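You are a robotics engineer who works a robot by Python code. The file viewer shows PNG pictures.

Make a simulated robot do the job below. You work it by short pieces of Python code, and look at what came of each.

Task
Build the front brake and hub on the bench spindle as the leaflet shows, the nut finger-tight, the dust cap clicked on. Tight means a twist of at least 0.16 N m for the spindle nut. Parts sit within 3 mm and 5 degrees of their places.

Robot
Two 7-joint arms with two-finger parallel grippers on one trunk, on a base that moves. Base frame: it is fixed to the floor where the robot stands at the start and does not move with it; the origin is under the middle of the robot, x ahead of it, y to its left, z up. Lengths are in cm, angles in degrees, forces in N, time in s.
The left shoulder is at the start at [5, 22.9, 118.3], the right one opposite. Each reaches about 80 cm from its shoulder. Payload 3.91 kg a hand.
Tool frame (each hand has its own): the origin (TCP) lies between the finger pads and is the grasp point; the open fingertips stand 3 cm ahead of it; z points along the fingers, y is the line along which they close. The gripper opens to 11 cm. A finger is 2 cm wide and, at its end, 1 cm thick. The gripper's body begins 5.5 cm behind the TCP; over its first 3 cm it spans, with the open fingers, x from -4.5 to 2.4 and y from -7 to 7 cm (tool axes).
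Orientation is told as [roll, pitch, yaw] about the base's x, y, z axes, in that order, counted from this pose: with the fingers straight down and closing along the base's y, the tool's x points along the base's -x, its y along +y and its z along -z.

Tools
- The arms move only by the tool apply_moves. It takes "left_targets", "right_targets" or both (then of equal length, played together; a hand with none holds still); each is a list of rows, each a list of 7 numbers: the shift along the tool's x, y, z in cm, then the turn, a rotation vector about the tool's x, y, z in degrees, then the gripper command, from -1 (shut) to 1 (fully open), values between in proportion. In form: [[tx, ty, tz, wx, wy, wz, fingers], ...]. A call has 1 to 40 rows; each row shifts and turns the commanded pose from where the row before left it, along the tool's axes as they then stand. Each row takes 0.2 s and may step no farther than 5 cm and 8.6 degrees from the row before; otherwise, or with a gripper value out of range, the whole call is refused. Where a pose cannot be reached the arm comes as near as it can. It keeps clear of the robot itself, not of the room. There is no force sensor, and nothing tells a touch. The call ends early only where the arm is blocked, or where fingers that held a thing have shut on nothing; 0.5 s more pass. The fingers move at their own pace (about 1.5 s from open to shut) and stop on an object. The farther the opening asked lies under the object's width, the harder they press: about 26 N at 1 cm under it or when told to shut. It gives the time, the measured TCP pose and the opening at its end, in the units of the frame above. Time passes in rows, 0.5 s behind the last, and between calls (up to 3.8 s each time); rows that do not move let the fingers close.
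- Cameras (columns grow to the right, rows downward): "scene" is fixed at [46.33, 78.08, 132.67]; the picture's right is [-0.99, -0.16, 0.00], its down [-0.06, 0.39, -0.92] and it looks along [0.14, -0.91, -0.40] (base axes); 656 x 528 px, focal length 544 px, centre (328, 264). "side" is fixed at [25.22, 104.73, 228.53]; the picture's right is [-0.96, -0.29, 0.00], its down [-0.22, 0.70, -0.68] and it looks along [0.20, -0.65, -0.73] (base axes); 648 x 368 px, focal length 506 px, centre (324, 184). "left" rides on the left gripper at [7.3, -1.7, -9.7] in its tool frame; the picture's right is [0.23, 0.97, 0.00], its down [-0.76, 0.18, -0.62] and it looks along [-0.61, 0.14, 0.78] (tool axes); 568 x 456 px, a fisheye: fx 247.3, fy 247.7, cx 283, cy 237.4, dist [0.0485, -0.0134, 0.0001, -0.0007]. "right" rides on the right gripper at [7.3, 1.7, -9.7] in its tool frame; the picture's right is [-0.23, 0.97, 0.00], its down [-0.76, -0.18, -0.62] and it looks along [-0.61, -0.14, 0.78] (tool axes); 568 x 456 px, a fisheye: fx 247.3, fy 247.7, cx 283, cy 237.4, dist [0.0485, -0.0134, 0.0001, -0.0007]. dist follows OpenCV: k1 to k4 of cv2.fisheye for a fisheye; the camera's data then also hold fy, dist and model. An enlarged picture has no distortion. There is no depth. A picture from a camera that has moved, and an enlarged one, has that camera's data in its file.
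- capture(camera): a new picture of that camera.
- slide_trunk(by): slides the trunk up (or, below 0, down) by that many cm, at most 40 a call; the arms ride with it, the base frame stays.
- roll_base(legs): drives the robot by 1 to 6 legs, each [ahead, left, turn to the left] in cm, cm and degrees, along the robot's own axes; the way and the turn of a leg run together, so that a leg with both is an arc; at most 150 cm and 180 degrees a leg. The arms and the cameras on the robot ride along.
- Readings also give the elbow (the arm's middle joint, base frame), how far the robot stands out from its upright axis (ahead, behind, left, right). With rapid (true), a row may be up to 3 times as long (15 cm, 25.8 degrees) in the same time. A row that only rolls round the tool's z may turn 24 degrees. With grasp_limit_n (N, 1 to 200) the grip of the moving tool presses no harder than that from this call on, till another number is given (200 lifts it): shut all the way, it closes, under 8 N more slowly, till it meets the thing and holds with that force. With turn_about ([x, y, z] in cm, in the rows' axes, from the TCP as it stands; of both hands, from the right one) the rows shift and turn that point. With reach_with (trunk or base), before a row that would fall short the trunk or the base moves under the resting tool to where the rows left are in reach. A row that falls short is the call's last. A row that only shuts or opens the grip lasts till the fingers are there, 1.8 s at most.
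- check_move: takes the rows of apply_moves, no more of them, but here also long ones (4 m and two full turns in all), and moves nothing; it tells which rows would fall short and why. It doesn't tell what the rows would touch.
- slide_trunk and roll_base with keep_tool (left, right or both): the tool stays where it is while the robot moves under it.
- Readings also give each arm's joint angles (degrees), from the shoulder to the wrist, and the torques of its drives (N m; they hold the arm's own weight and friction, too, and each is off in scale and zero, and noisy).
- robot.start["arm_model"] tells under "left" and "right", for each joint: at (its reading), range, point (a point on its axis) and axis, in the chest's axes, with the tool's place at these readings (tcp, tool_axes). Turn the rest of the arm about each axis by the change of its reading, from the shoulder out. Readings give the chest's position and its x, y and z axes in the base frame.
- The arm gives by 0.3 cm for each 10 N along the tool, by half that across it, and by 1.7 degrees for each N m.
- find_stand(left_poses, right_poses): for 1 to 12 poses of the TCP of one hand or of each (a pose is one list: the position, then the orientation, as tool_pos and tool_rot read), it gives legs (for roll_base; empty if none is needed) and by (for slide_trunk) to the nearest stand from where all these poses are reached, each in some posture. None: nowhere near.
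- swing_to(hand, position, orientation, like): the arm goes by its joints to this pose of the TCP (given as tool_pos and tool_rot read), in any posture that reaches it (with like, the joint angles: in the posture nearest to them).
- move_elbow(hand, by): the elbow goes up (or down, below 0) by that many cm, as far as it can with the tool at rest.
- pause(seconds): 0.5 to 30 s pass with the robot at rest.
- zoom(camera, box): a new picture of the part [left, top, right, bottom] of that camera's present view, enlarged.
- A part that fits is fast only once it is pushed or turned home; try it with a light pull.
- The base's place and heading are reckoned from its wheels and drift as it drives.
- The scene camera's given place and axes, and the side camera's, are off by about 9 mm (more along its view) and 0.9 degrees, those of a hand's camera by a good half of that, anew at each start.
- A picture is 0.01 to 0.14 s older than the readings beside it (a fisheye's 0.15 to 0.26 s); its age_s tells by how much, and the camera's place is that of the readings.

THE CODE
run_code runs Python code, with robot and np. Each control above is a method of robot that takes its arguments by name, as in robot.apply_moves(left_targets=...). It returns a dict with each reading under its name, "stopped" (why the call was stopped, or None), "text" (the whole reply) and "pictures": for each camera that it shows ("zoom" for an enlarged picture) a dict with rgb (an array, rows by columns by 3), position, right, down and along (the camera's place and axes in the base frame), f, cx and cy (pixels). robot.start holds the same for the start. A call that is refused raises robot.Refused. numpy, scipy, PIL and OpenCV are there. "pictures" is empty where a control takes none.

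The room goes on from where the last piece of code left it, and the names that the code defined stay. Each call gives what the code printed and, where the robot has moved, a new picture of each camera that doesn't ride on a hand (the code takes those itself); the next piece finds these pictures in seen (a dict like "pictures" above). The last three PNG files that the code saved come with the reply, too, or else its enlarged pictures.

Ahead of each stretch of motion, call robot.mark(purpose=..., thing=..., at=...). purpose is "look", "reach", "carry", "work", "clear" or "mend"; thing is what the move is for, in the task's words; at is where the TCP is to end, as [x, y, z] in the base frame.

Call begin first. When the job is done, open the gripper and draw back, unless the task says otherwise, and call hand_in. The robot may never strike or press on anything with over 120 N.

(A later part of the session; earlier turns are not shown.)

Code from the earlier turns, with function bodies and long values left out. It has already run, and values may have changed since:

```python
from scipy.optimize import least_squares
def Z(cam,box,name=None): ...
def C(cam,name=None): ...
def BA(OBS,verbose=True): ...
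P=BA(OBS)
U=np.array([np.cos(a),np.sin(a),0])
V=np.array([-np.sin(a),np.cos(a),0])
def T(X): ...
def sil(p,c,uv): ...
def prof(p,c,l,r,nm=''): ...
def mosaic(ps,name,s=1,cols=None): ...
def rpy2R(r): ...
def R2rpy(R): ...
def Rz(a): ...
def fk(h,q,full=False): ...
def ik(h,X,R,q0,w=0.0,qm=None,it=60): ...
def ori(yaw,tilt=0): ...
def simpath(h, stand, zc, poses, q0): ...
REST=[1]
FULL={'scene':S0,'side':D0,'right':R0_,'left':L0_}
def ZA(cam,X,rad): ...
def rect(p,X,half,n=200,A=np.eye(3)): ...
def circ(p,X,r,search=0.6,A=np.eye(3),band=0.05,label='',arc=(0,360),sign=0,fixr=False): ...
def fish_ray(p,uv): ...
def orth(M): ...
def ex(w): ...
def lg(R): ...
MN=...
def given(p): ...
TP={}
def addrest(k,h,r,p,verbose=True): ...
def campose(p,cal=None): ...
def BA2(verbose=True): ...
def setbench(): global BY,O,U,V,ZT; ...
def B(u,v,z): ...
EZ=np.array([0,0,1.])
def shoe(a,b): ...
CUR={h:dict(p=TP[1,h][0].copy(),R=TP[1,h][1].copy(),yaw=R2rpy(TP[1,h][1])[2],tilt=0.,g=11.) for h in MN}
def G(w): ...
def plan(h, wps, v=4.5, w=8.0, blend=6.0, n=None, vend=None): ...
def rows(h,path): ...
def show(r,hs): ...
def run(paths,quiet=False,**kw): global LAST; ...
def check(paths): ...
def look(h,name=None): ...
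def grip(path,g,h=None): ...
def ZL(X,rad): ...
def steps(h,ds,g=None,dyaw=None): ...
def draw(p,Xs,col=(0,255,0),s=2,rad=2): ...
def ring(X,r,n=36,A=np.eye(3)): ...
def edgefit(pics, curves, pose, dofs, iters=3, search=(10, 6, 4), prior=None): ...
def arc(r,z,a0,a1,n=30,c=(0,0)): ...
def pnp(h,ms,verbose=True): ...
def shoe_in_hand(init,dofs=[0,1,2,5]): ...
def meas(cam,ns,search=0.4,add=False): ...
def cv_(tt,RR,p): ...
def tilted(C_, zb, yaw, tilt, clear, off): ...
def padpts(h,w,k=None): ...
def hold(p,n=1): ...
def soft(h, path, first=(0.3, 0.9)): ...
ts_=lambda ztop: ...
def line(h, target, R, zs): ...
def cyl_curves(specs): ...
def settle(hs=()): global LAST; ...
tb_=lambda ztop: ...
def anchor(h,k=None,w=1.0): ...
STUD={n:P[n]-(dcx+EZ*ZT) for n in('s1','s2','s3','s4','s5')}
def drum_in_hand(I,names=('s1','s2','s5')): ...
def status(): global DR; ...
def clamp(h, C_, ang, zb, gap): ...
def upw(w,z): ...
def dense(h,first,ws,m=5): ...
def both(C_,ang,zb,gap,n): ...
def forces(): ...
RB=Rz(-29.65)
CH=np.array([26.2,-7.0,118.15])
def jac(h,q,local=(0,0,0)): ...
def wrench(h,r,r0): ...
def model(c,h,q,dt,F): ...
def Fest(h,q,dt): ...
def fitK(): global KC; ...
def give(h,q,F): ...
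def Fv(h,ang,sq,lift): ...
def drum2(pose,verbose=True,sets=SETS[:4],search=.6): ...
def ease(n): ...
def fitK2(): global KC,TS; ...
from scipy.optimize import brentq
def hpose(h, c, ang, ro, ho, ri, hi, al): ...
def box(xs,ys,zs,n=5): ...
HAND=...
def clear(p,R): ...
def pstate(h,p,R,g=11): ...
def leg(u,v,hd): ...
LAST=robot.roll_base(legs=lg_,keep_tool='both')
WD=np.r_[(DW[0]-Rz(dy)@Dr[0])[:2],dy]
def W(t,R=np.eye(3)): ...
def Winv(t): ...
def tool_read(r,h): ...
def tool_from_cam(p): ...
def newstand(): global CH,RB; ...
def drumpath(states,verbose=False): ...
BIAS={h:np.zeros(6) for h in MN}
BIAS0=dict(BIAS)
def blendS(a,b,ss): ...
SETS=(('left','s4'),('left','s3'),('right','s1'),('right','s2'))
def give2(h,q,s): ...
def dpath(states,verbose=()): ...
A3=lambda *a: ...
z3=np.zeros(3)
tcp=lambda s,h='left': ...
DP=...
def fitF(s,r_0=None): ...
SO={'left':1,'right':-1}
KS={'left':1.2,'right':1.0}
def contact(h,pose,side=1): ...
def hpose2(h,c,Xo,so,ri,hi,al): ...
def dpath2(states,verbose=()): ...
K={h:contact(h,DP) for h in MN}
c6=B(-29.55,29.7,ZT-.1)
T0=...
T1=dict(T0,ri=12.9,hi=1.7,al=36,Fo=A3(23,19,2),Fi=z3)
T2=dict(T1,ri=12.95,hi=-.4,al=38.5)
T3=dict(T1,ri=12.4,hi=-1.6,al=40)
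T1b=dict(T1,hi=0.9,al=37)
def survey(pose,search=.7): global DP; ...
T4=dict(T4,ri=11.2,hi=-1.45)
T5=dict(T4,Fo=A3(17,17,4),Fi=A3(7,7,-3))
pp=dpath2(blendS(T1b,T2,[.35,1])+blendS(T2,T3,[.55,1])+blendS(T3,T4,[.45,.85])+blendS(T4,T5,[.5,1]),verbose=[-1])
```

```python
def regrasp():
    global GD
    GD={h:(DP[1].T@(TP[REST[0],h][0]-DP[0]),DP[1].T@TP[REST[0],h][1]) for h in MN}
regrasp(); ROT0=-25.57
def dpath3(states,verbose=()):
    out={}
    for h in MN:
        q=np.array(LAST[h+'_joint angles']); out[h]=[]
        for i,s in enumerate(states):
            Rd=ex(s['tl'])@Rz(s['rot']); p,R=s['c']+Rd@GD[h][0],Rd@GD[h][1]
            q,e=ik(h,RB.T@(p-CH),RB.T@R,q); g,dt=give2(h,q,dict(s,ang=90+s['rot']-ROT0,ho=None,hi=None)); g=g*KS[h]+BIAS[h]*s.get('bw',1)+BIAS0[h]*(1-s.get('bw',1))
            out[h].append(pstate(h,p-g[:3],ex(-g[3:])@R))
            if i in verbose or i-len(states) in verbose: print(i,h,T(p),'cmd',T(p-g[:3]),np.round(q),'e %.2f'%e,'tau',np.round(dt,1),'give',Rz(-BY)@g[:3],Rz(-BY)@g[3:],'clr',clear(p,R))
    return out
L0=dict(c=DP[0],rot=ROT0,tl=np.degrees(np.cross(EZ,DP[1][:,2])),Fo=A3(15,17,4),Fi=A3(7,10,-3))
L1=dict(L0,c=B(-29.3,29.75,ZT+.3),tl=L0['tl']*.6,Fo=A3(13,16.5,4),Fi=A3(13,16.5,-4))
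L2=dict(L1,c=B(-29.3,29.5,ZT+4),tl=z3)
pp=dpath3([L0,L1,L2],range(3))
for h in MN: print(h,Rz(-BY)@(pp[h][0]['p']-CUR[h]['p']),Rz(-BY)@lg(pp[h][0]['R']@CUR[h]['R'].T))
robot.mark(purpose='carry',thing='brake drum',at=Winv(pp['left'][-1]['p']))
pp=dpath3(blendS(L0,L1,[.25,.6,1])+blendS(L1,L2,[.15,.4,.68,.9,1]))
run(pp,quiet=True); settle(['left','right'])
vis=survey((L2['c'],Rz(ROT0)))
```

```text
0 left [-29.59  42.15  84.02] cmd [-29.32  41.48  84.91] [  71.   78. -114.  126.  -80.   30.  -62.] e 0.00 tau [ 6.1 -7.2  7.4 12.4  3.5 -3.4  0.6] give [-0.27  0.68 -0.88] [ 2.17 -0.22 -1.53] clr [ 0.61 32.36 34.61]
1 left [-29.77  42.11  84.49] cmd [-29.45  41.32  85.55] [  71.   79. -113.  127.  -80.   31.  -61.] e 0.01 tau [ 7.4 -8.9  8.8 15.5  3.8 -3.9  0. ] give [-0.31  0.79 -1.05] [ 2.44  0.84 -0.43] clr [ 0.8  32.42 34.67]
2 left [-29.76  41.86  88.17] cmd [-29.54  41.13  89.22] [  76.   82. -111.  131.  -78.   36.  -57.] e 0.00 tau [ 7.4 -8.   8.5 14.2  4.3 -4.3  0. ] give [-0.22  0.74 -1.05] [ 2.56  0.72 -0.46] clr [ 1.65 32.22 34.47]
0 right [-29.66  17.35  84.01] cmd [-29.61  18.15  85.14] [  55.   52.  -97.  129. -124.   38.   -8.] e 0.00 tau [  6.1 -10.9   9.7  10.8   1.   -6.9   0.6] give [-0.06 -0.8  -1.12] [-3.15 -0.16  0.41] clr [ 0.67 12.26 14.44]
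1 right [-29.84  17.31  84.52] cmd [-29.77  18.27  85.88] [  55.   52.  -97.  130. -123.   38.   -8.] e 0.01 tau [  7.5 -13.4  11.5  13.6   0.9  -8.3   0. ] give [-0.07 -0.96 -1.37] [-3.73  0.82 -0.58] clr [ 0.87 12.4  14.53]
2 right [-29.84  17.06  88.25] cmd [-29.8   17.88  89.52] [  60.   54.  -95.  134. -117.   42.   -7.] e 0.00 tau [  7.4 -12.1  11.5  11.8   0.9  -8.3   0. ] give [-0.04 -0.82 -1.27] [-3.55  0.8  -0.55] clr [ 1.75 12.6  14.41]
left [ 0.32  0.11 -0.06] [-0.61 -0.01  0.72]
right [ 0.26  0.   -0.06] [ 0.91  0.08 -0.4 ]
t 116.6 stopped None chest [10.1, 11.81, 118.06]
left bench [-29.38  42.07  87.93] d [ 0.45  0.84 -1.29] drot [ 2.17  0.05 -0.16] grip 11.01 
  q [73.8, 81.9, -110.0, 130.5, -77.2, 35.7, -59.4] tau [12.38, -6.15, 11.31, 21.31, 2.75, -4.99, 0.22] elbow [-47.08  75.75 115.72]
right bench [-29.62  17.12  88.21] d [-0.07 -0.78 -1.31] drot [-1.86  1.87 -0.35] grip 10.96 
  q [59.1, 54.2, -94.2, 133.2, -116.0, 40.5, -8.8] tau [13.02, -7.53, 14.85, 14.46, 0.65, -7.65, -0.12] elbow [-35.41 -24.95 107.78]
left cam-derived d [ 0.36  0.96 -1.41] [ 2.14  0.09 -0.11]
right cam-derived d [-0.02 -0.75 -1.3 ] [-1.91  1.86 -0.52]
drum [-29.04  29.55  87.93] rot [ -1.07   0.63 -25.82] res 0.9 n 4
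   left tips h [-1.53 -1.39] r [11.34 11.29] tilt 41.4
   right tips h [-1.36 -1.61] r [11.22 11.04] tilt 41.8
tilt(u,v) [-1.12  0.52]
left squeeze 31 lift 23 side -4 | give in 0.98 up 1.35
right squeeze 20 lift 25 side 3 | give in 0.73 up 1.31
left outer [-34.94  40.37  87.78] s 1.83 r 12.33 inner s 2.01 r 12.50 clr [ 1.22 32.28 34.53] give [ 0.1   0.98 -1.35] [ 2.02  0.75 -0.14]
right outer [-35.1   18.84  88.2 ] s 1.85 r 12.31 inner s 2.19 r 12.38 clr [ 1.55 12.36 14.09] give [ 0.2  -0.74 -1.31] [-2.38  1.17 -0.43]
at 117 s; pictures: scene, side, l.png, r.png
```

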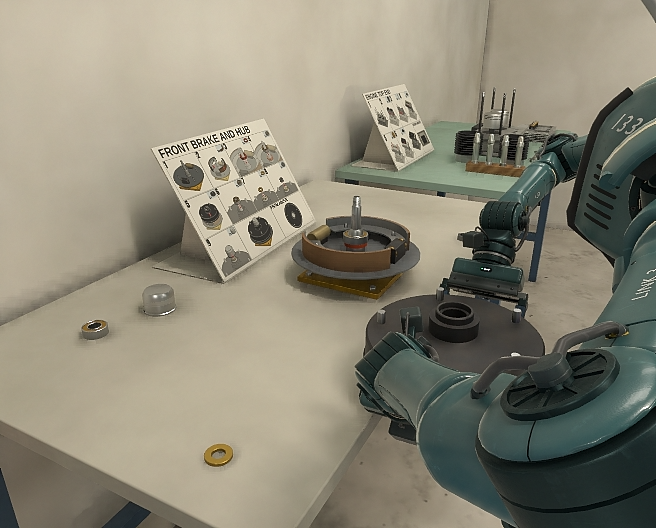

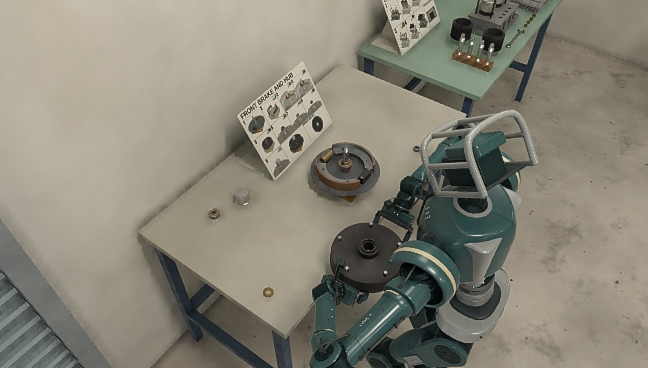

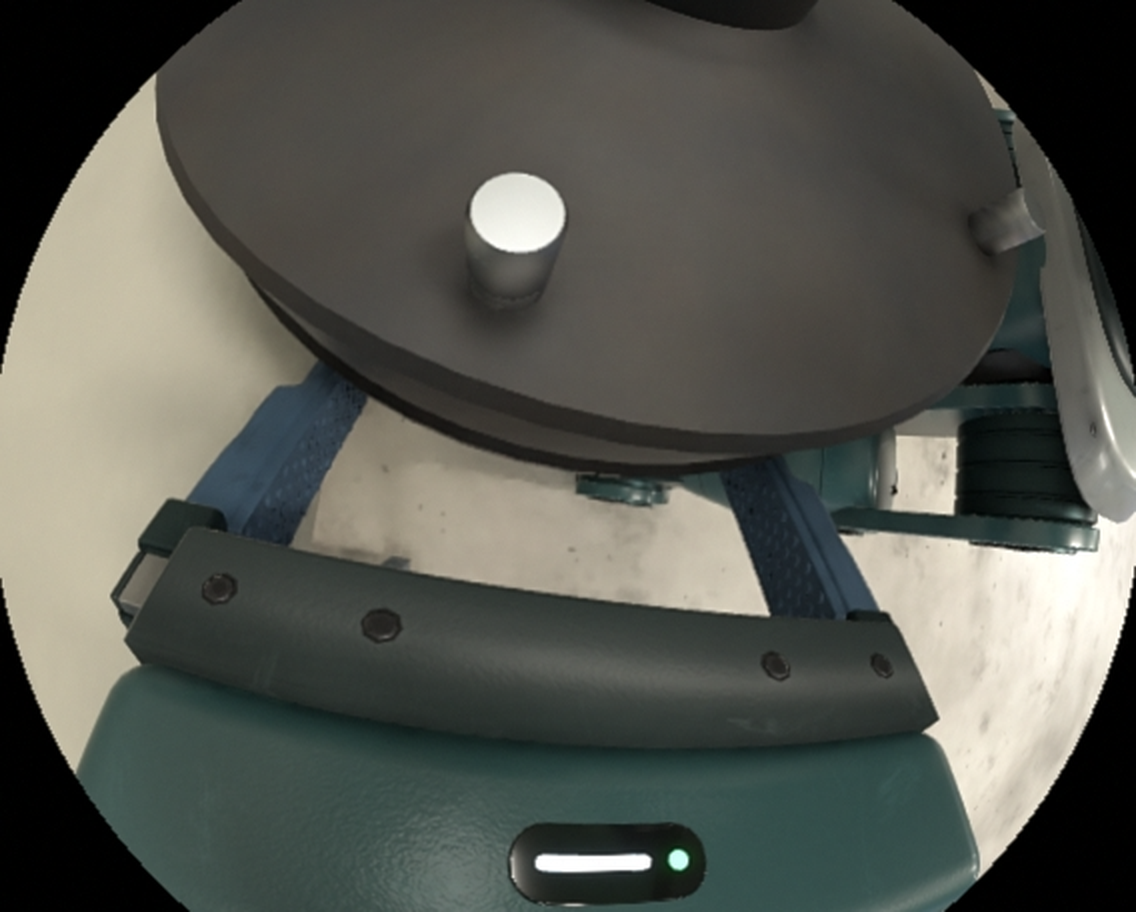

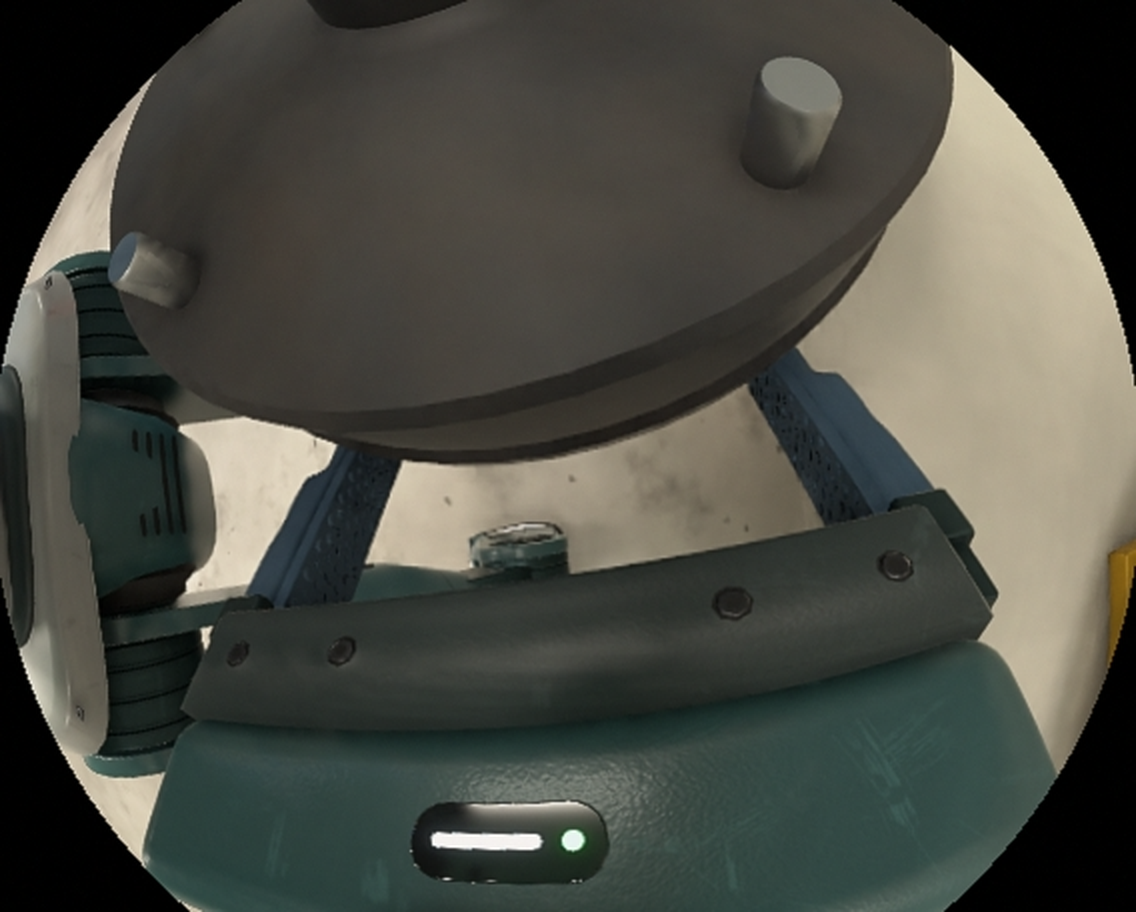

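```python
def rebias(s):
    # make the model agree with the present state, so that the next path starts from the present command
    regrasp(); s=dict(s,c=DP[0],tl=np.degrees(np.cross(EZ,DP[1][:,2])),bw=1); s['rot']=lg(ex(-s['tl'])@DP[1])[2]
    for it in range(2):
        pp=dpath3([s])
        for h in MN: BIAS[h]=BIAS[h]+np.r_[pp[h][0]['p']-CUR[h]['p'],lg(pp[h][0]['R']@CUR[h]['R'].T)]
    for h in MN: BIAS0[h]=BIAS[h].copy()
    print('bias',BIAS); return s
M0=rebias(L2)
cb=T(CH)
M2=dict(M0,c=B(cb[0]+37.15,cb[1]-2.46,104.6),tl=z3,rot=-23.9)
ss=ease(13); sts=blendS(M0,M2,ss)
for s,f in zip(sts,ss):   # come in over the bench early
    s['c']=s['c']+U*(M2['c']-M0['c'])@U*0+U*((M2['c']-M0['c'])@U)*(1-(1-f)**2-f)
pp=dpath3(sts,verbose=[0,3,6,9,-1])
txt=robot.check_move(**{h+'_targets':rows(h,p) for h,p in pp.items()})['text']; print(txt)
if 'every row is in reach' in txt:
    robot.mark(purpose='carry',thing='brake drum',at=Winv(pp['left'][-1]['p']))
    run(pp,quiet=True); settle(['left','right'])
    vis=survey((M2['c'],Rz(M2['rot'])),search=.9)
```

```text
bias {'left': array([ 0.46,  0.12, -0.37, -0.31,  0.31,  0.33]), 'right': array([ 0.27,  0.06, -0.03,  1.21, -0.05,  0.01])}
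0 left [-29.15  41.94  88.15] cmd [-29.25  40.96  89.52] [  74.   81. -109.  130.  -77.   36.  -59.] e 0.01 tau [ 7.6 -8.3  8.6 14.1  4.4 -4.1  0. ] give [ 0.1   0.98 -1.36] [ 2.04  0.77 -0.14] clr [ 1.2  31.99 34.24]
3 left [-25.97  39.89  91.69] cmd [-26.05  38.91  93.17] [  80.   77. -106.  130.  -76.   41.  -50.] e 0.00 tau [ 8.7 -8.4 10.3 11.6  4.4 -5.1  0. ] give [ 0.08  0.98 -1.48] [ 2.29  1.   -0.12] clr [ 4.49 28.71 30.95]
6 left [-22.52  36.62  97.3 ] cmd [-22.62  35.66  98.94] [  87.   69. -100.  128.  -73.   46.  -39.] e 0.00 tau [ 9.9 -8.2 12.2  7.7  4.  -6.3  0. ] give [ 0.1   0.96 -1.64] [ 2.61  1.27 -0.04] clr [10.12 25.06 26.64]
9 left [-21.07  33.59 102.49] cmd [-21.2   32.67 104.23] [ 94.  63. -96. 127. -71.  50. -30.] e 0.00 tau [10.4 -7.5 13.3  4.1  3.4 -7.1  0. ] give [ 0.13  0.92 -1.74] [2.84 1.43 0.05] clr [15.32 23.85 24.35]
12 left [-20.96  32.26 104.78] cmd [-21.12  31.37 106.54] [ 97.  61. -95. 127. -70.  52. -25.] e 0.00 tau [10.5 -7.1 13.6  2.5  3.  -7.4  0. ] give [ 0.15  0.9  -1.77] [2.92 1.47 0.09] clr [17.62 23.99 23.99]
0 right [-29.3   16.98  88.49] cmd [-29.49  17.71  89.79] [  60.   54.  -94.  133. -114.   41.  -10.] e 0.00 tau [  7.6 -12.2  11.6  11.8   1.2  -8.2   0. ] give [ 0.19 -0.73 -1.3 ] [-2.35  1.18 -0.4 ] clr [ 1.54 12.05 13.77]
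3 right [-25.94  14.92  91.92] cmd [-26.04  15.57  93.15] [ 67.  58. -91. 131. -97.  42. -21.] e 0.00 tau [  8.7 -11.2  12.   10.    2.3  -7.7   0. ] give [ 0.1  -0.65 -1.23] [-2.01  1.23 -0.08] clr [ 4.69  9.5  10.29]
6 right [-22.21  11.65  97.37] cmd [-22.29  12.21  98.53] [ 74.  63. -85. 127. -79.  50. -33.] e 0.00 tau [  9.9 -10.3  12.1   7.7   3.8  -6.9   0. ] give [ 0.07 -0.55 -1.16] [-1.67  1.11  0.15] clr [10.16  8.37  7.96]
9 right [-20.51   8.63 102.41] cmd [-20.63   9.14 103.56] [ 78.  67. -80. 124. -67.  58. -40.] e 0.00 tau [10.4 -9.7 11.8  5.9  4.8 -6.3  0. ] give [ 0.13 -0.5  -1.14] [-1.58  0.97  0.14] clr [15.23 10.55  8.31]
12 right [-20.29   7.3  104.63] cmd [-20.44   7.79 105.77] [ 81.  69. -78. 123. -63.  61. -41.] e 0.00 tau [10.4 -9.3 11.6  5.1  5.1 -6.1  0. ] give [ 0.15 -0.49 -1.13] [-1.58  0.92  0.1 ] clr [17.46 12.43  9.48]
every row is in reach
t 120.0 stopped None chest [10.1, 11.68, 117.86]
left bench [-21.05  32.   105.01] d [ 0.27  0.58 -1.53] drot [ 2.21  0.76 -0.01] grip 11.02 
  q [96.9, 61.1, -94.8, 127.7, -69.1, 50.6, -26.1] tau [19.06, -7.52, 16.55, 2.28, 1.7, -8.76, 0.07] elbow [-36.05  71.38 119.71]
right bench [-20.29   7.15 104.36] d [-0.06 -0.65 -1.41] drot [-1.47  1.89 -0.1 ] grip 11.02 
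  q [79.9, 68.8, -77.3, 123.6, -63.8, 61.5, -40.6] tau [16.43, -5.27, 16.42, 5.67, 4.59, -5.82, -0.07] elbow [-39.5  -28.94 116.12]
left cam-derived d [ 0.35  0.55 -1.39] [ 2.07  0.79 -0.11]
right cam-derived d [-0.05 -0.58 -1.36] [-1.59  1.96 -0.14]
drum [-20.15  19.62 104.65] rot [  1.86   0.06 -23.76] res 0.8 n 4
   left tips h [-1.52 -1.41] r [11.1  11.12] tilt 41.5
   right tips h [-1.35 -1.63] r [11.26 11.13] tilt 42.4
tilt(u,v) [1.83 0.27]
left squeeze 35 lift 21 side 9 | give in 0.62 up 1.46
right squeeze 19 lift 28 side 0 | give in 0.60 up 1.38
left outer [-26.44  30.16 105.02] s 1.93 r 12.28 inner s 2.09 r 12.37 clr [17.94 23.98 23.89] give [ 0.11  0.63 -1.46] [ 1.79  1.41 -0.06]
right outer [-25.85   8.77 104.33] s 1.78 r 12.26 inner s 2.15 r 12.39 clr [17.16 12.12  9.19] give [ 0.14 -0.6  -1.38] [-2.06  1.34 -0.12]
at 120 s; pictures: scene, side, l.png, r.png
```

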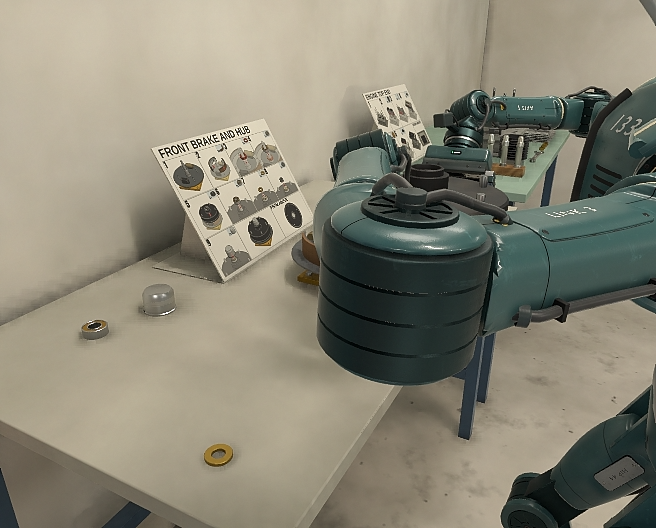

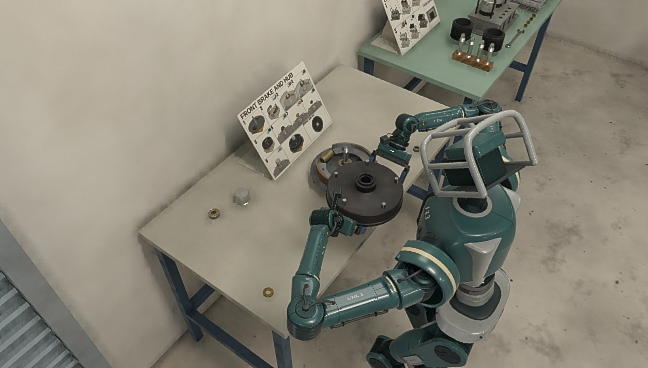

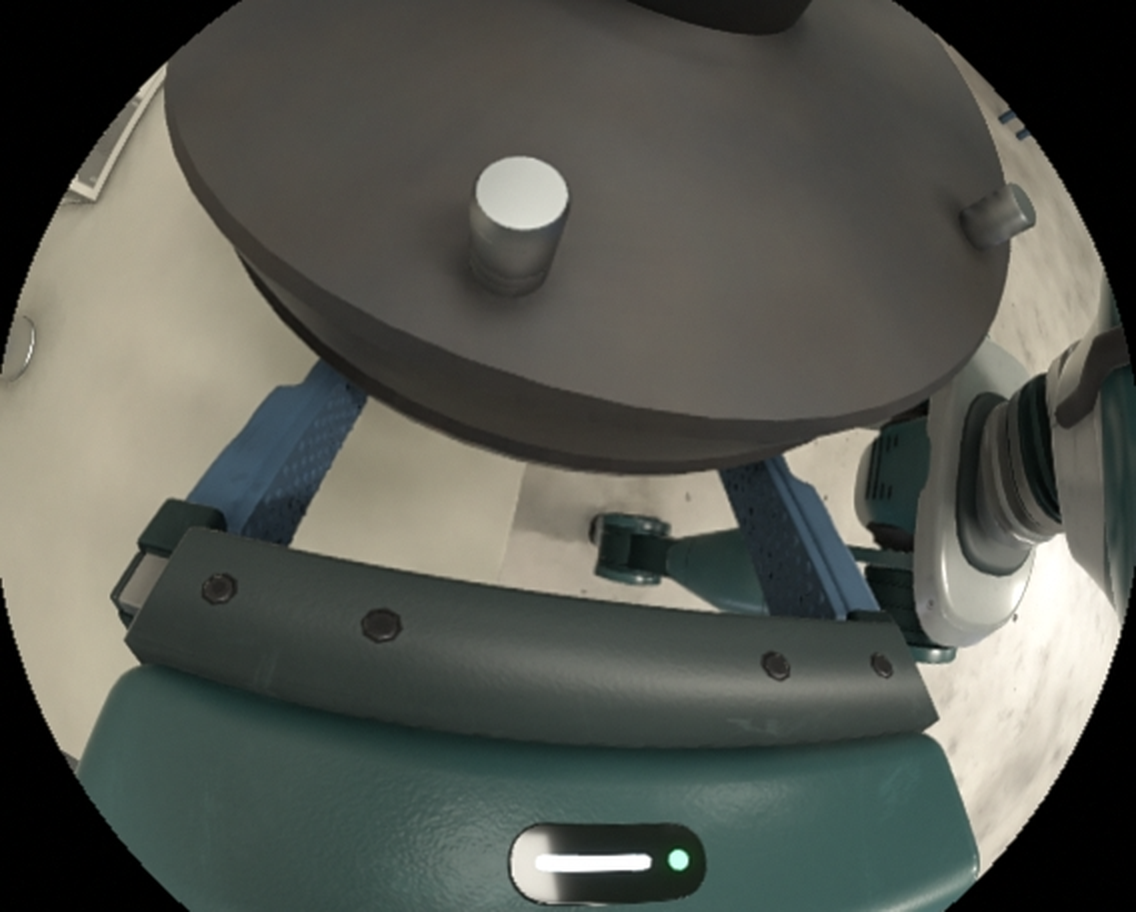

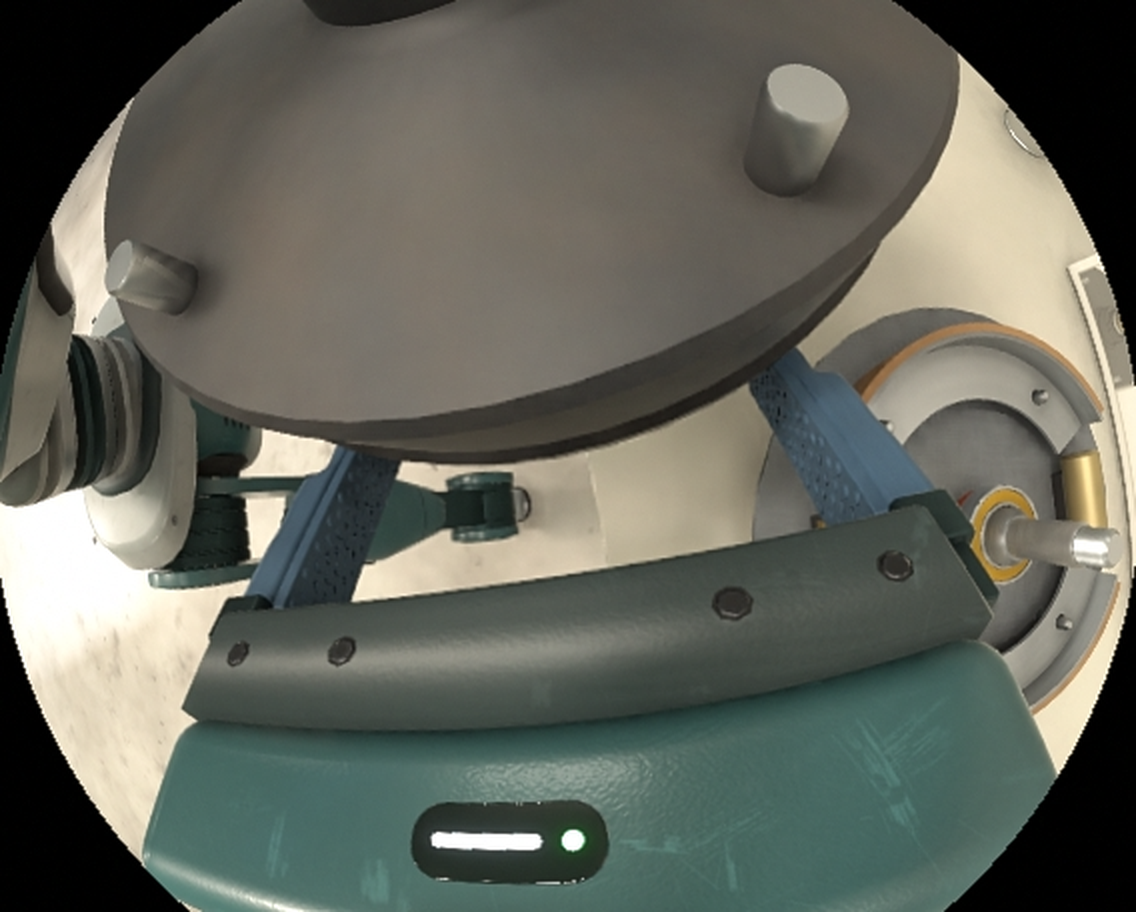

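```python
lg_=leg(-36,9.5,-11); print(lg_,WD)
a,b,th=lg_[0]; md=[]
for f in np.linspace(0,1,41)[1:]:
    an=np.radians(th*f); d=Rz(th*f/2)@np.array([a*f,b*f,0])*np.sin(an/2)/(an/2)
    o=CH*[1,1,0]; row=[]
    for h in MN:
        t,R=TP[REST[0],h]; X=(t+HAND@R.T-o)@Rz(th*f).T+o+RB@d
        row.append(np.hypot(np.maximum(np.hypot(*(X-P['top'])[:,:2].T)-.8,0),np.maximum(X[:,2]-101.2,0)).min())
    md.append(row)
print(np.min(md,0), T(Rz(th)@(DP[0]-o)+o+RB@d))
def sidestuds(pose,cam='side',search=.5):
    FULL[cam]=C(cam); td,Rd=pose; out=[]
    for n in STUD:
        X=td+Rd@STUD[n]; m=circ(ZA(cam,X,2.2),X,.532,search=search,A=Rd,label=n); print(n,Rz(-BY)@(m['X']-X),'r %.3f'%m['r']); m['n']=n; out.append(m)
    return out
ms=sidestuds(DP); mosaic([m['vis'] for m in ms],'v.png')
m2=meas('right','top pA pB',.5); print([(m['n'],Rz(-BY)@(m['X']-P[m['n']])) for m in m2]); mosaic([m['vis'] for m in m2],'w.png')
```

```text
[[22.449840035094965, -10.591450209885666, -10.949674151985182]] [ 0.22 -0.06  0.01]
[10.6   2.74] [  0.04   0.04 104.65]
s1 [ 0.   -0.03 -0.  ] r 0.535
s2 [ 0.01 -0.03 -0.  ] r 0.533
s3 [ 0.02 -0.03 -0.  ] r 0.536
s4 [ 0.01 -0.03 -0.  ] r 0.535
s5 [-0.   -0.03 -0.  ] r 0.536
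right top [0.04 0.12 0.  ] 0.599
right pA [0.02 0.12 0.  ] 0.19
right pB [0.02 0.16 0.  ] 0.192
[('top', array([-0.  ,  0.13,  0.  ])), ('pA', array([-0.02,  0.12,  0.  ])), ('pB', array([-0.03,  0.16,  0.  ]))]
at 120 s; pictures: v.png, w.png
```

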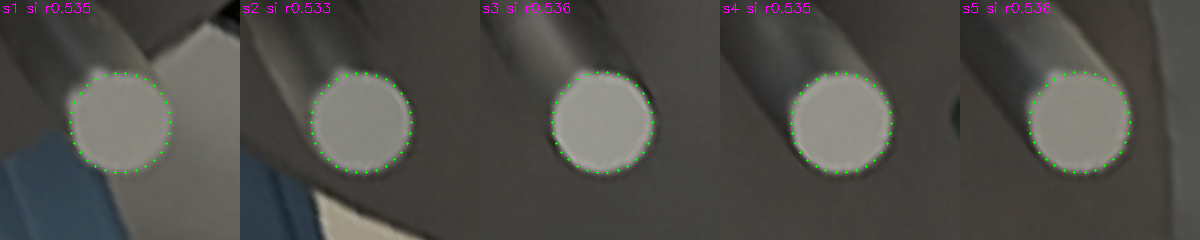

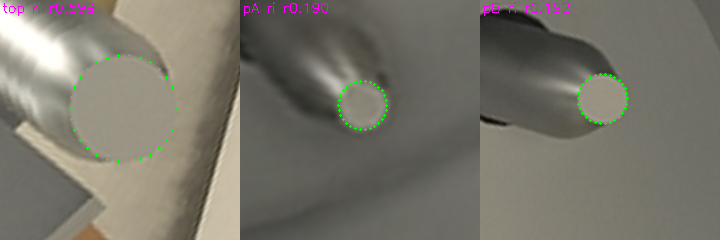

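```python
o=CH*[1,1,0]; mv=lambda X:Rz(th)@(X-o)+o+RB@d
robot.mark(purpose='carry',thing='brake drum',at=Winv(mv(CUR['left']['p'])))
b0=np.array(LAST['robot x, y, heading']); ch0=np.array(LAST['chest position']); prevTP={h:TP[REST[0],h] for h in MN}; DPprev=DP
r=robot.roll_base(legs=lg_); print(r['text']); LAST=r; REST[0]+=1
b1=np.array(r['robot x, y, heading']); dth=b1[2]-b0[2]
mv=lambda X:W(Rz(dth)@(np.array(Winv(X))-np.r_[b0[:2],0])+np.r_[b1[:2],0])[0]
for h in MN:
    c=CUR[h]; c['p']=mv(c['p']); c['R']=Rz(dth)@c['R']; c['yaw']+=dth
settle(['left','right'])
look('left'); look('right'); newstand()
vis=survey((mv(DP[0]),Rz(dth)@DP[1]))
ms=sidestuds(DP,search=1.0); mosaic([m['vis'] for m in ms],'v.png')
```

```text
time: 129.8
left_tool_pos: [61.99, -14.97, 105.19]
left_tool_rot: [0.7, 41.3, 65.3]
left_grip_width: 11.02
left_joint angles: [97.0, 61.0, -94.8, 127.8, -69.5, 50.7, -25.7]
left_joint torques: [19.02, -7.7, 16.39, 2.71, 1.74, -8.63, 0.05]
left_elbow: [68.13, 26.71, 119.77]
right_tool_pos: [50.58, -37.11, 104.16]
right_tool_rot: [-2.1, 42.7, -120.8]
right_grip_width: 11.02
right_joint angles: [79.7, 68.9, -77.2, 123.6, -63.7, 61.1, -41.0]
right_joint torques: [16.37, -5.79, 16.53, 5.85, 4.69, -5.89, 0.01]
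right_elbow: [16.33, -59.25, 116.01]
trunk travel left (down, up): [-39.9, 10.4]
robot x, y, heading: [25.35, -5.94, -28.9]
stands out: [44.1, 29.5, 55.0, 57.6]
chest position: [25.77, -6.14, 117.88]
chest axes: [[0.8761, -0.4821, -0.0036], [0.4821, 0.8761, 0.0003], [0.003, -0.002, 1.0]]
stopped in leg 1: the robot was blocked; the commanded pose is now the measured one
t 130.3 stopped None chest [25.77, -6.12, 117.88]
left bench [  0.64  13.33 105.2 ] d [ 0.26  0.2  -1.34] drot [ 2.31  0.1  -0.31] grip 11.02 
  q [97.0, 61.0, -94.8, 127.8, -69.5, 50.7, -25.7] tau [19.11, -7.36, 16.54, 2.96, 1.74, -8.65, 0.07] elbow [ -6.75  54.89 119.91]
right bench [ -3.17 -11.29 104.16] d [-0.36 -0.98 -1.61] drot [-1.09  1.95 -0.43] grip 11.02 
  q [79.7, 68.9, -77.2, 123.5, -63.7, 61.2, -41.1] tau [16.51, -5.43, 16.68, 6.0, 4.75, -5.93, 0.01] elbow [-28.84 -43.05 116.08]
left cam-derived d [ 0.3   0.36 -1.5 ] [ 2.34  0.12 -0.25]
right cam-derived d [-0.45 -0.78 -1.45] [-0.99  1.85 -0.33]
robot [-36.52  10.22 117.88] -10.340034295259269
left cam-derived d [ 0.35  0.34 -1.53] [ 2.35  0.11 -0.25]
right cam-derived d [-0.42 -0.92 -1.37] [-0.98  1.89 -0.33]
drum [ -0.8    1.1  104.57] rot [  2.38  -0.16 -34.26] res 0.8 n 4
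   left tips h [-1.49 -1.42] r [11.1  11.11] tilt 41.3
   right tips h [-1.3  -1.54] r [11.38 11.32] tilt 42.7
tilt(u,v) [ 2.34 -0.11]
left squeeze 34 lift 22 side 7 | give in 0.37 up 1.44
right squeeze 19 lift 28 side 1 | give in 1.02 up 1.49
left outer [ -5.03  12.63 105.03] s 1.96 r 12.29 inner s 2.06 r 12.36 clr [17.99 12.63  8.73] give [ 0.2   0.35 -1.44] [ 2.18  0.84 -0.28]
right outer [ -8.36  -8.64 104.16] s 1.71 r 12.34 inner s 2.02 r 12.49 clr [17.07 11.72  7.63] give [-0.07 -1.02 -1.49] [-1.59  1.49 -0.38]
s1 [-0.17 -0.21 -0.01] r 0.554
s2 [-0.11 -0.15 -0.01] r 0.538
s3 [-0.13 -0.04 -0.  ] r 0.539
s4 [-0.15 -0.07 -0.  ] r 0.536
s5 [-0.12 -0.17 -0.01] r 0.539
at 131 s; pictures: scene, side, l.png, r.png, v.png
```

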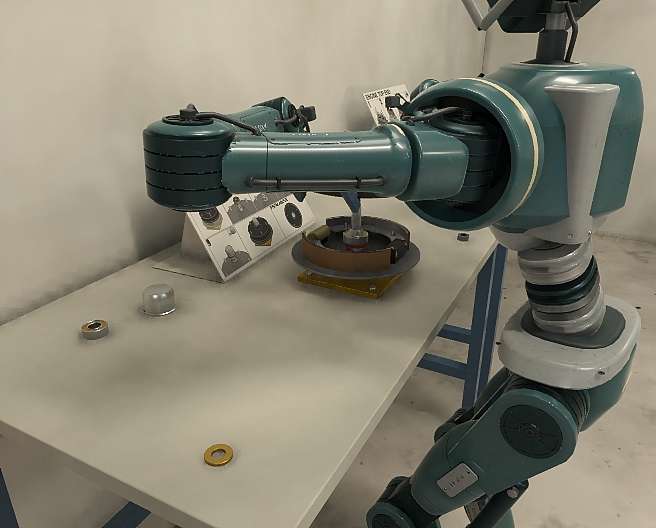

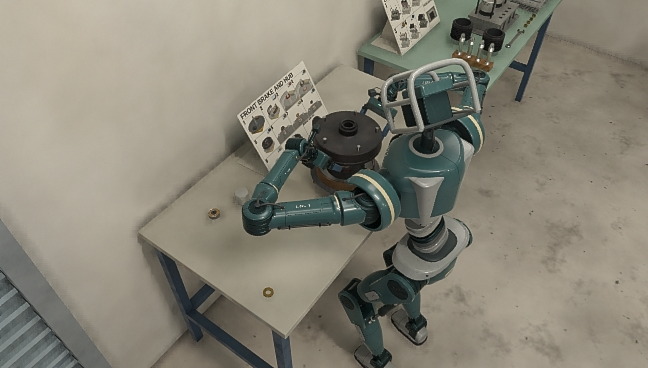

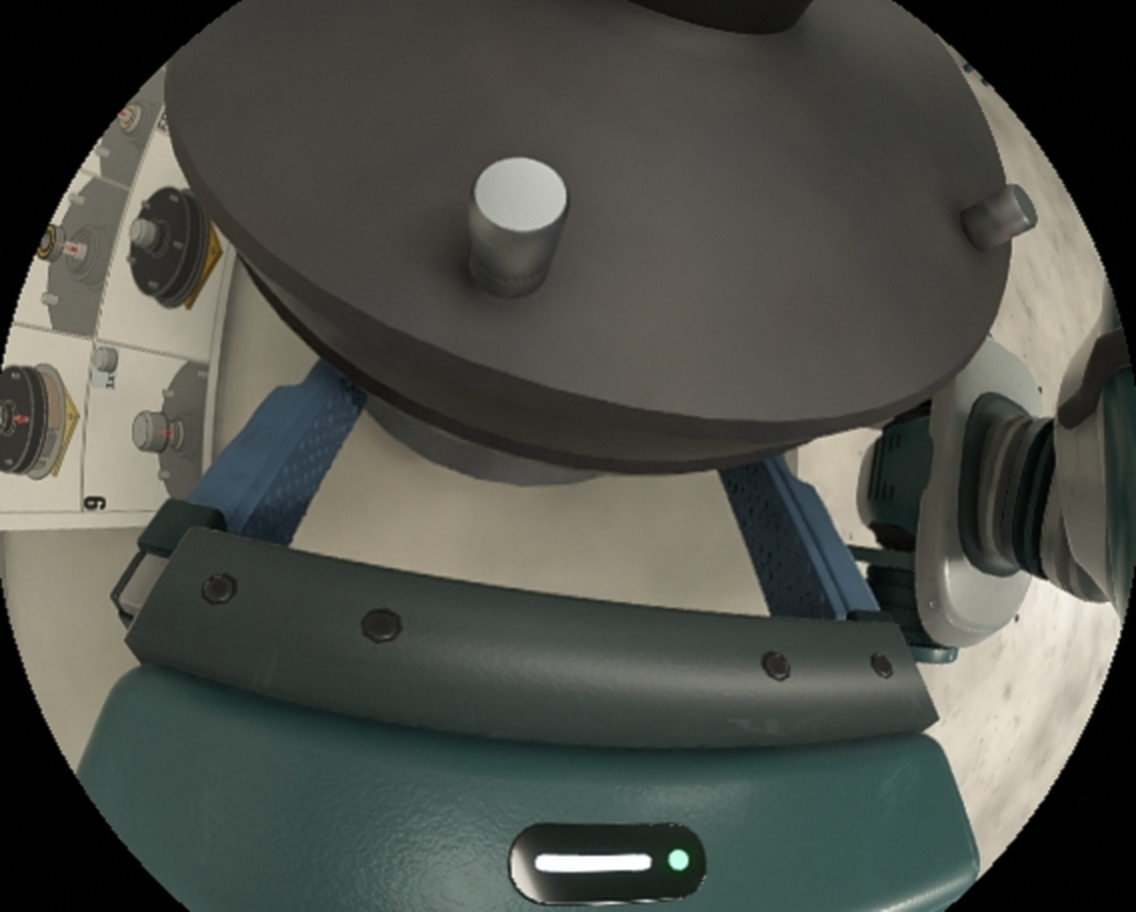

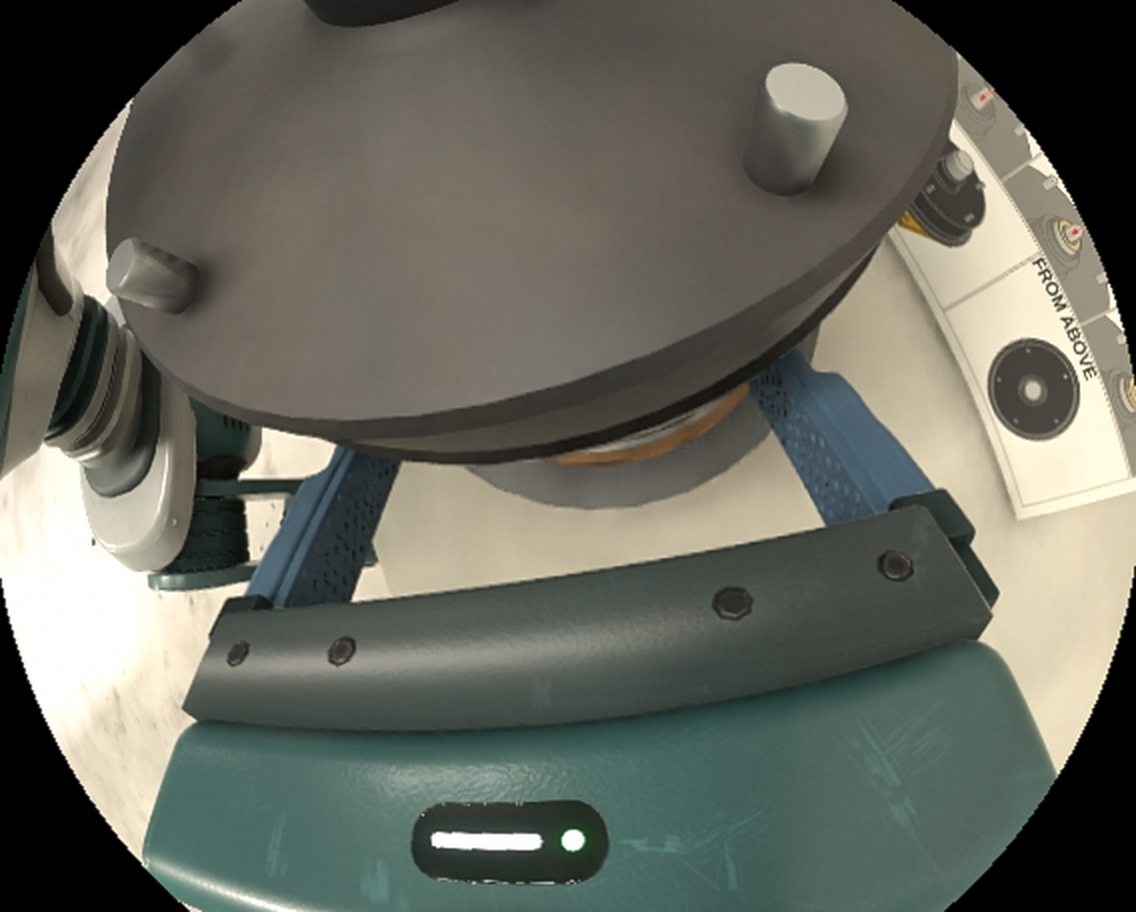

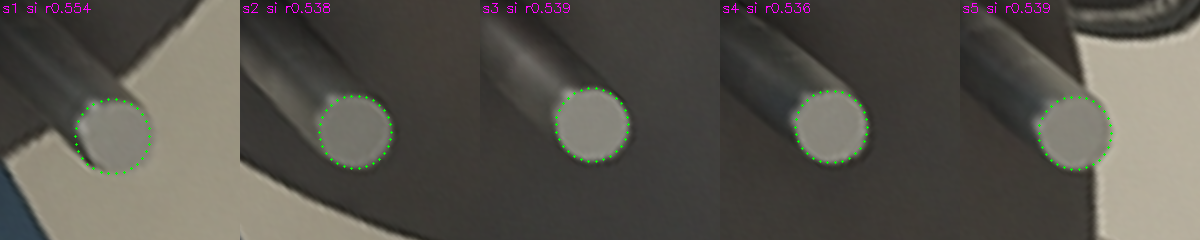

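```python
p=Z('scene',[380,240,656,528],'a.png')
p2=Z('side',[300,170,480,368],'b.png')
for h in MN:
    R=CUR[h]['R']
    for dz in (100,-100):
        row=[float(x) for x in np.r_[R.T@(dz*EZ),0,0,0,1]]
        print(h,dz,robot.check_move(**{h+'_targets':[row]})['text'])
print(r.keys(), r['stopped'])
```

```text
left 100 left hand would fall short: row 1 (row 1: joint 6 at its end (1 is at the shoulder); short by 49.7 cm and 0.0 degrees; no clear posture reaches the last pose from here; with reach_with the robot looks for a place from which the rows are in reach)
left -100 left hand would fall short: row 1 (row 1: the arm is stretched; short by 44.7 cm and 0.0 degrees; no clear posture reaches the last pose from here; with reach_with the robot looks for a place from which the rows are in reach)
right 100 right hand would fall short: row 1 (row 1: joint 6 at its end (1 is at the shoulder); short by 50.9 cm and 0.0 degrees; no clear posture reaches the last pose from here; with reach_with the robot looks for a place from which the rows are in reach)
right -100 right hand would fall short: row 1 (row 1: the arm is stretched; short by 46.8 cm and 0.0 degrees; no clear posture reaches the last pose from here; with reach_with the robot looks for a place from which the rows are in reach)
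dict_keys(['stopped', 'text', 'time', 'left_tool_pos', 'left_tool_rot', 'left_grip_width', 'left_joint angles', 'left_joint torques', 'left_elbow', 'right_tool_pos', 'right_tool_rot', 'right_grip_width', 'right_joint angles', 'right_joint torques', 'right_elbow', 'trunk travel left (down, up)', 'robot x, y, heading', 'stands out', 'chest position', 'chest axes', 'stopped in leg 1', 'pictures']) stopped in leg 1: the robot was blocked; the commanded pose is now the measured one
at 131 s; pictures: scene, side, a.png, b.png
```

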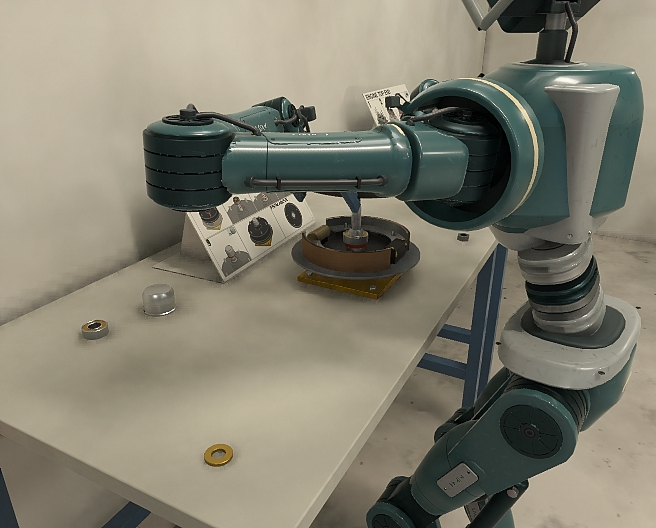

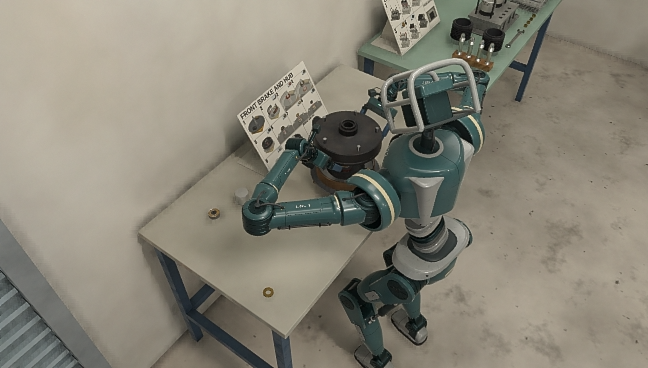

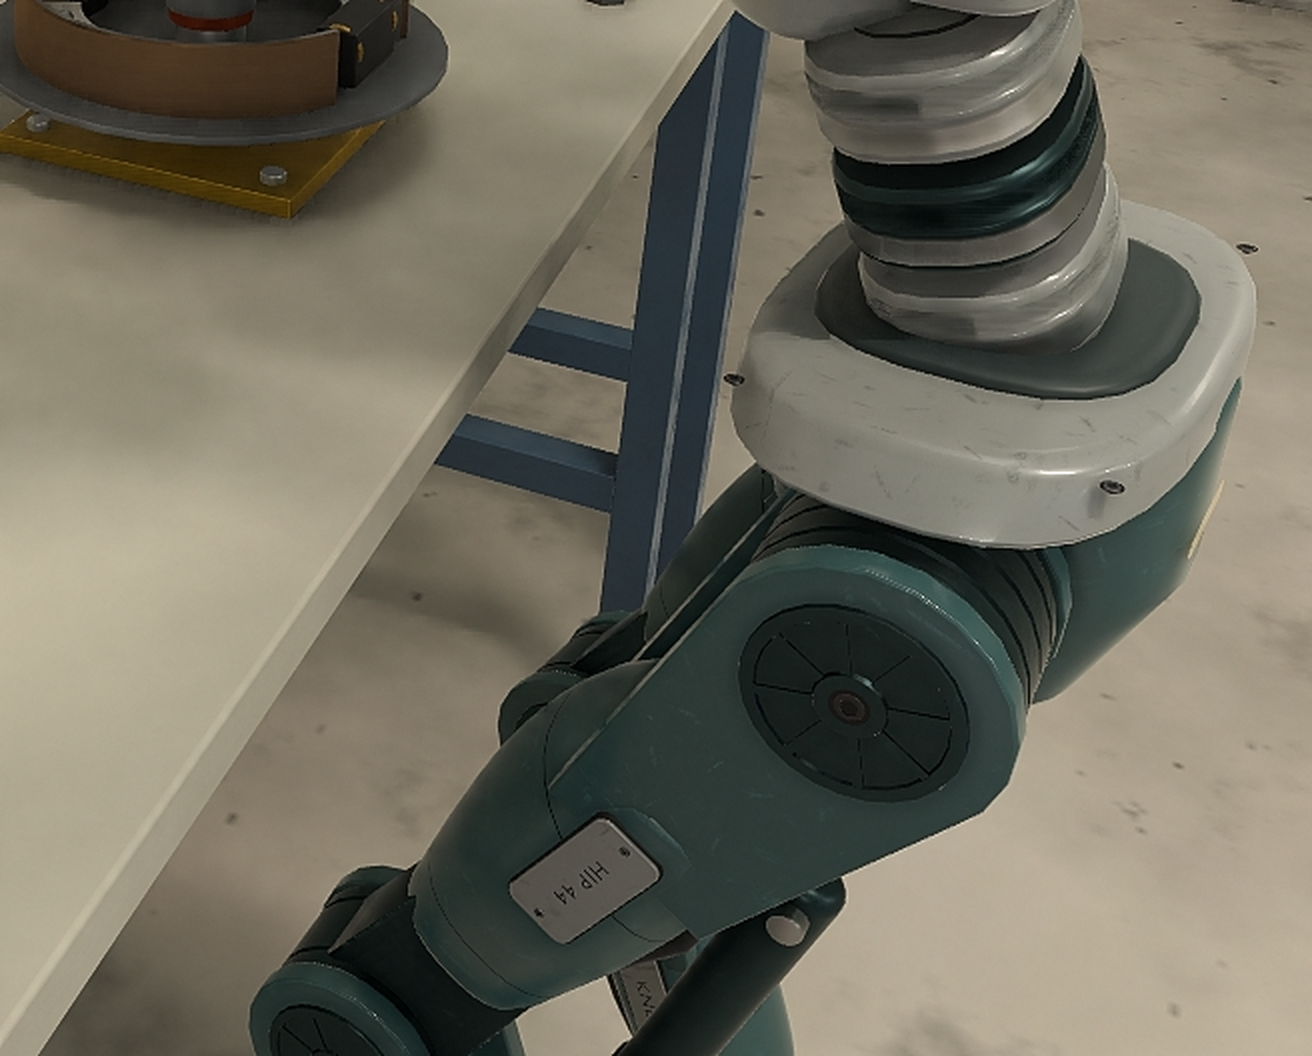

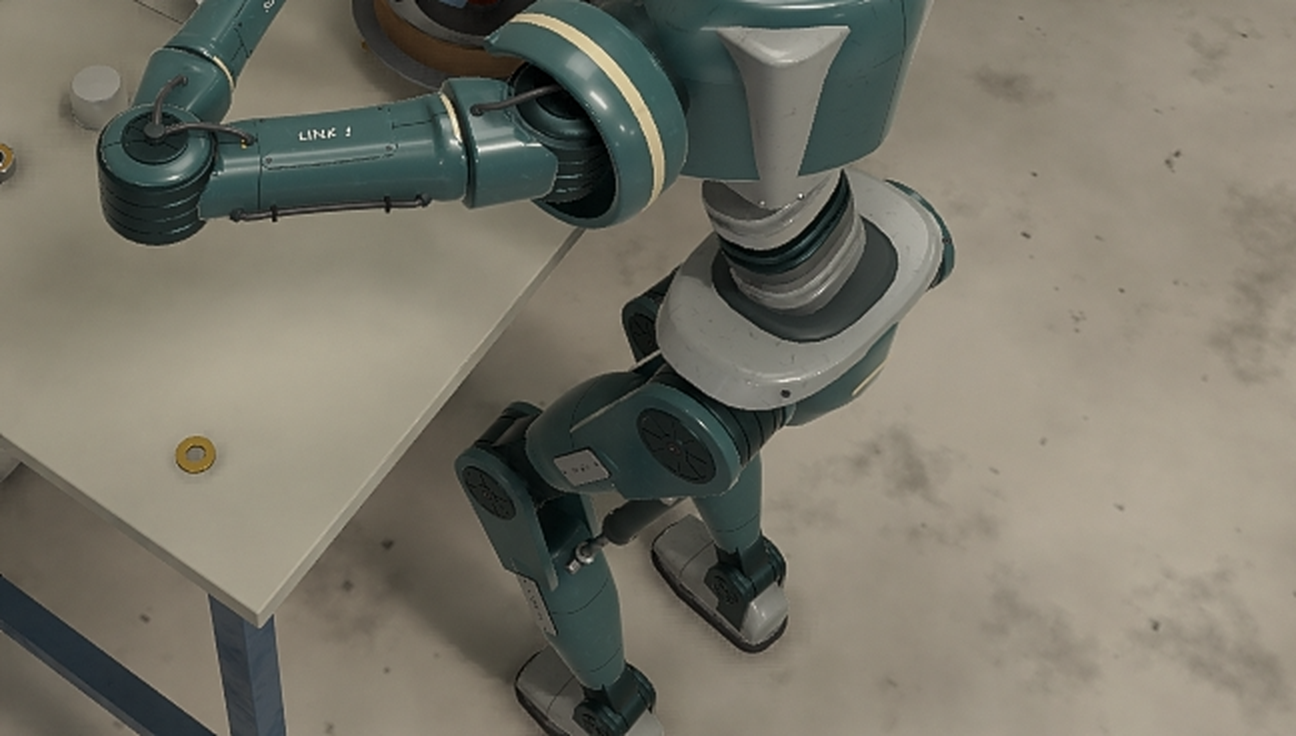

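```python
import re
def isect(pts,ax):
    A=sum(np.eye(3)-np.outer(a,a) for a in ax); b=sum((np.eye(3)-np.outer(a,a))@p for p,a in zip(pts,ax)); x=np.linalg.solve(A,b)
    return x,[round(np.linalg.norm(np.cross(x-p,a)),2) for p,a in zip(pts,ax)]
def probe(h):
    q=LAST[h+'_joint angles']; x,R,pts,ax=fk(h,q,True); sh,e1=isect(pts[:3],ax[:3]); wr,e2=isect(pts[4:],ax[4:]); wl=R.T@(wr-x)
    Sh=CH+RB@sh; c=CUR[h]; t,Rm=TP[REST[0],h]; data=[]
    print(h,'shoulder',sh,e1,'wrist',wl,e2)
    for az in (-10,20,50,80,110):
        for el in (-50,-25,0,25,50):
            n=RB@np.array([np.cos(np.radians(az))*np.cos(np.radians(el)),SO[h]*np.sin(np.radians(az))*np.cos(np.radians(el)),np.sin(np.radians(el))])
            z=c['R'][:,2]; k=np.cross(z,n); Rn=ex(k/np.linalg.norm(k)*np.degrees(np.arccos(z@n)))@c['R']
            X=Sh+110*n; row=[float(v) for v in np.r_[c['R'].T@(X-c['p']),lg(c['R'].T@Rn),1]]
            tx=robot.check_move(**{h+'_targets':[row]})['text']; m=re.search(r'short by ([\d.]+) cm and ([\d.]+)',tx)
            if 'stretched' in tx and m and float(m.group(2))<.2: data.append((c['R'].T@(X+Rn@[0,0,wl[2]]-c['p']),float(m.group(1)),az,el))
    print([(d[2],d[3],d[1]) for d in data])
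    s=least_squares(lambda x:[np.linalg.norm(d[0]-x[:3])-x[3]-d[1] for d in data],np.r_[c['R'].T@(Sh-c['p']),60],loss='soft_l1',f_scale=.1)
    print('fit',s.x,'res',np.abs(s.fun).max().round(2)); print(' vs old command (bench)',Rz(-BY)@(c['p']+c['R']@s.x[:3]-Sh),' vs measured',Rz(-BY)@(t+Rm@s.x[:3]-Sh))
    return s.x
PB={h:probe(h) for h in MN}
```

```text
left shoulder [ 5.  22.9  0. ] [np.float64(0.0), np.float64(0.0), np.float64(0.0)] wrist [  0.   0. -19.] [np.float64(0.01), np.float64(0.0), np.float64(0.01)]
[]
Traceback (most recent call last):
  File "code94", line 21, in <module>
    PB={h:probe(h) for h in MN}
          ~~~~~^^^
  File "code94", line 19, in probe
    print('fit',s.x,'res',np.abs(s.fun).max().round(2)); print(' vs old command (bench)',Rz(-BY)@(c['p']+c['R']@s.x[:3]-Sh),' vs measured',Rz(-BY)@(t+Rm@s.x[:3]-Sh))
                          ~~~~~~~~~~~~~~~~~^^
ValueError: zero-size array to reduction operation maximum which has no identity
at 131 s; pictures: scene, side
```

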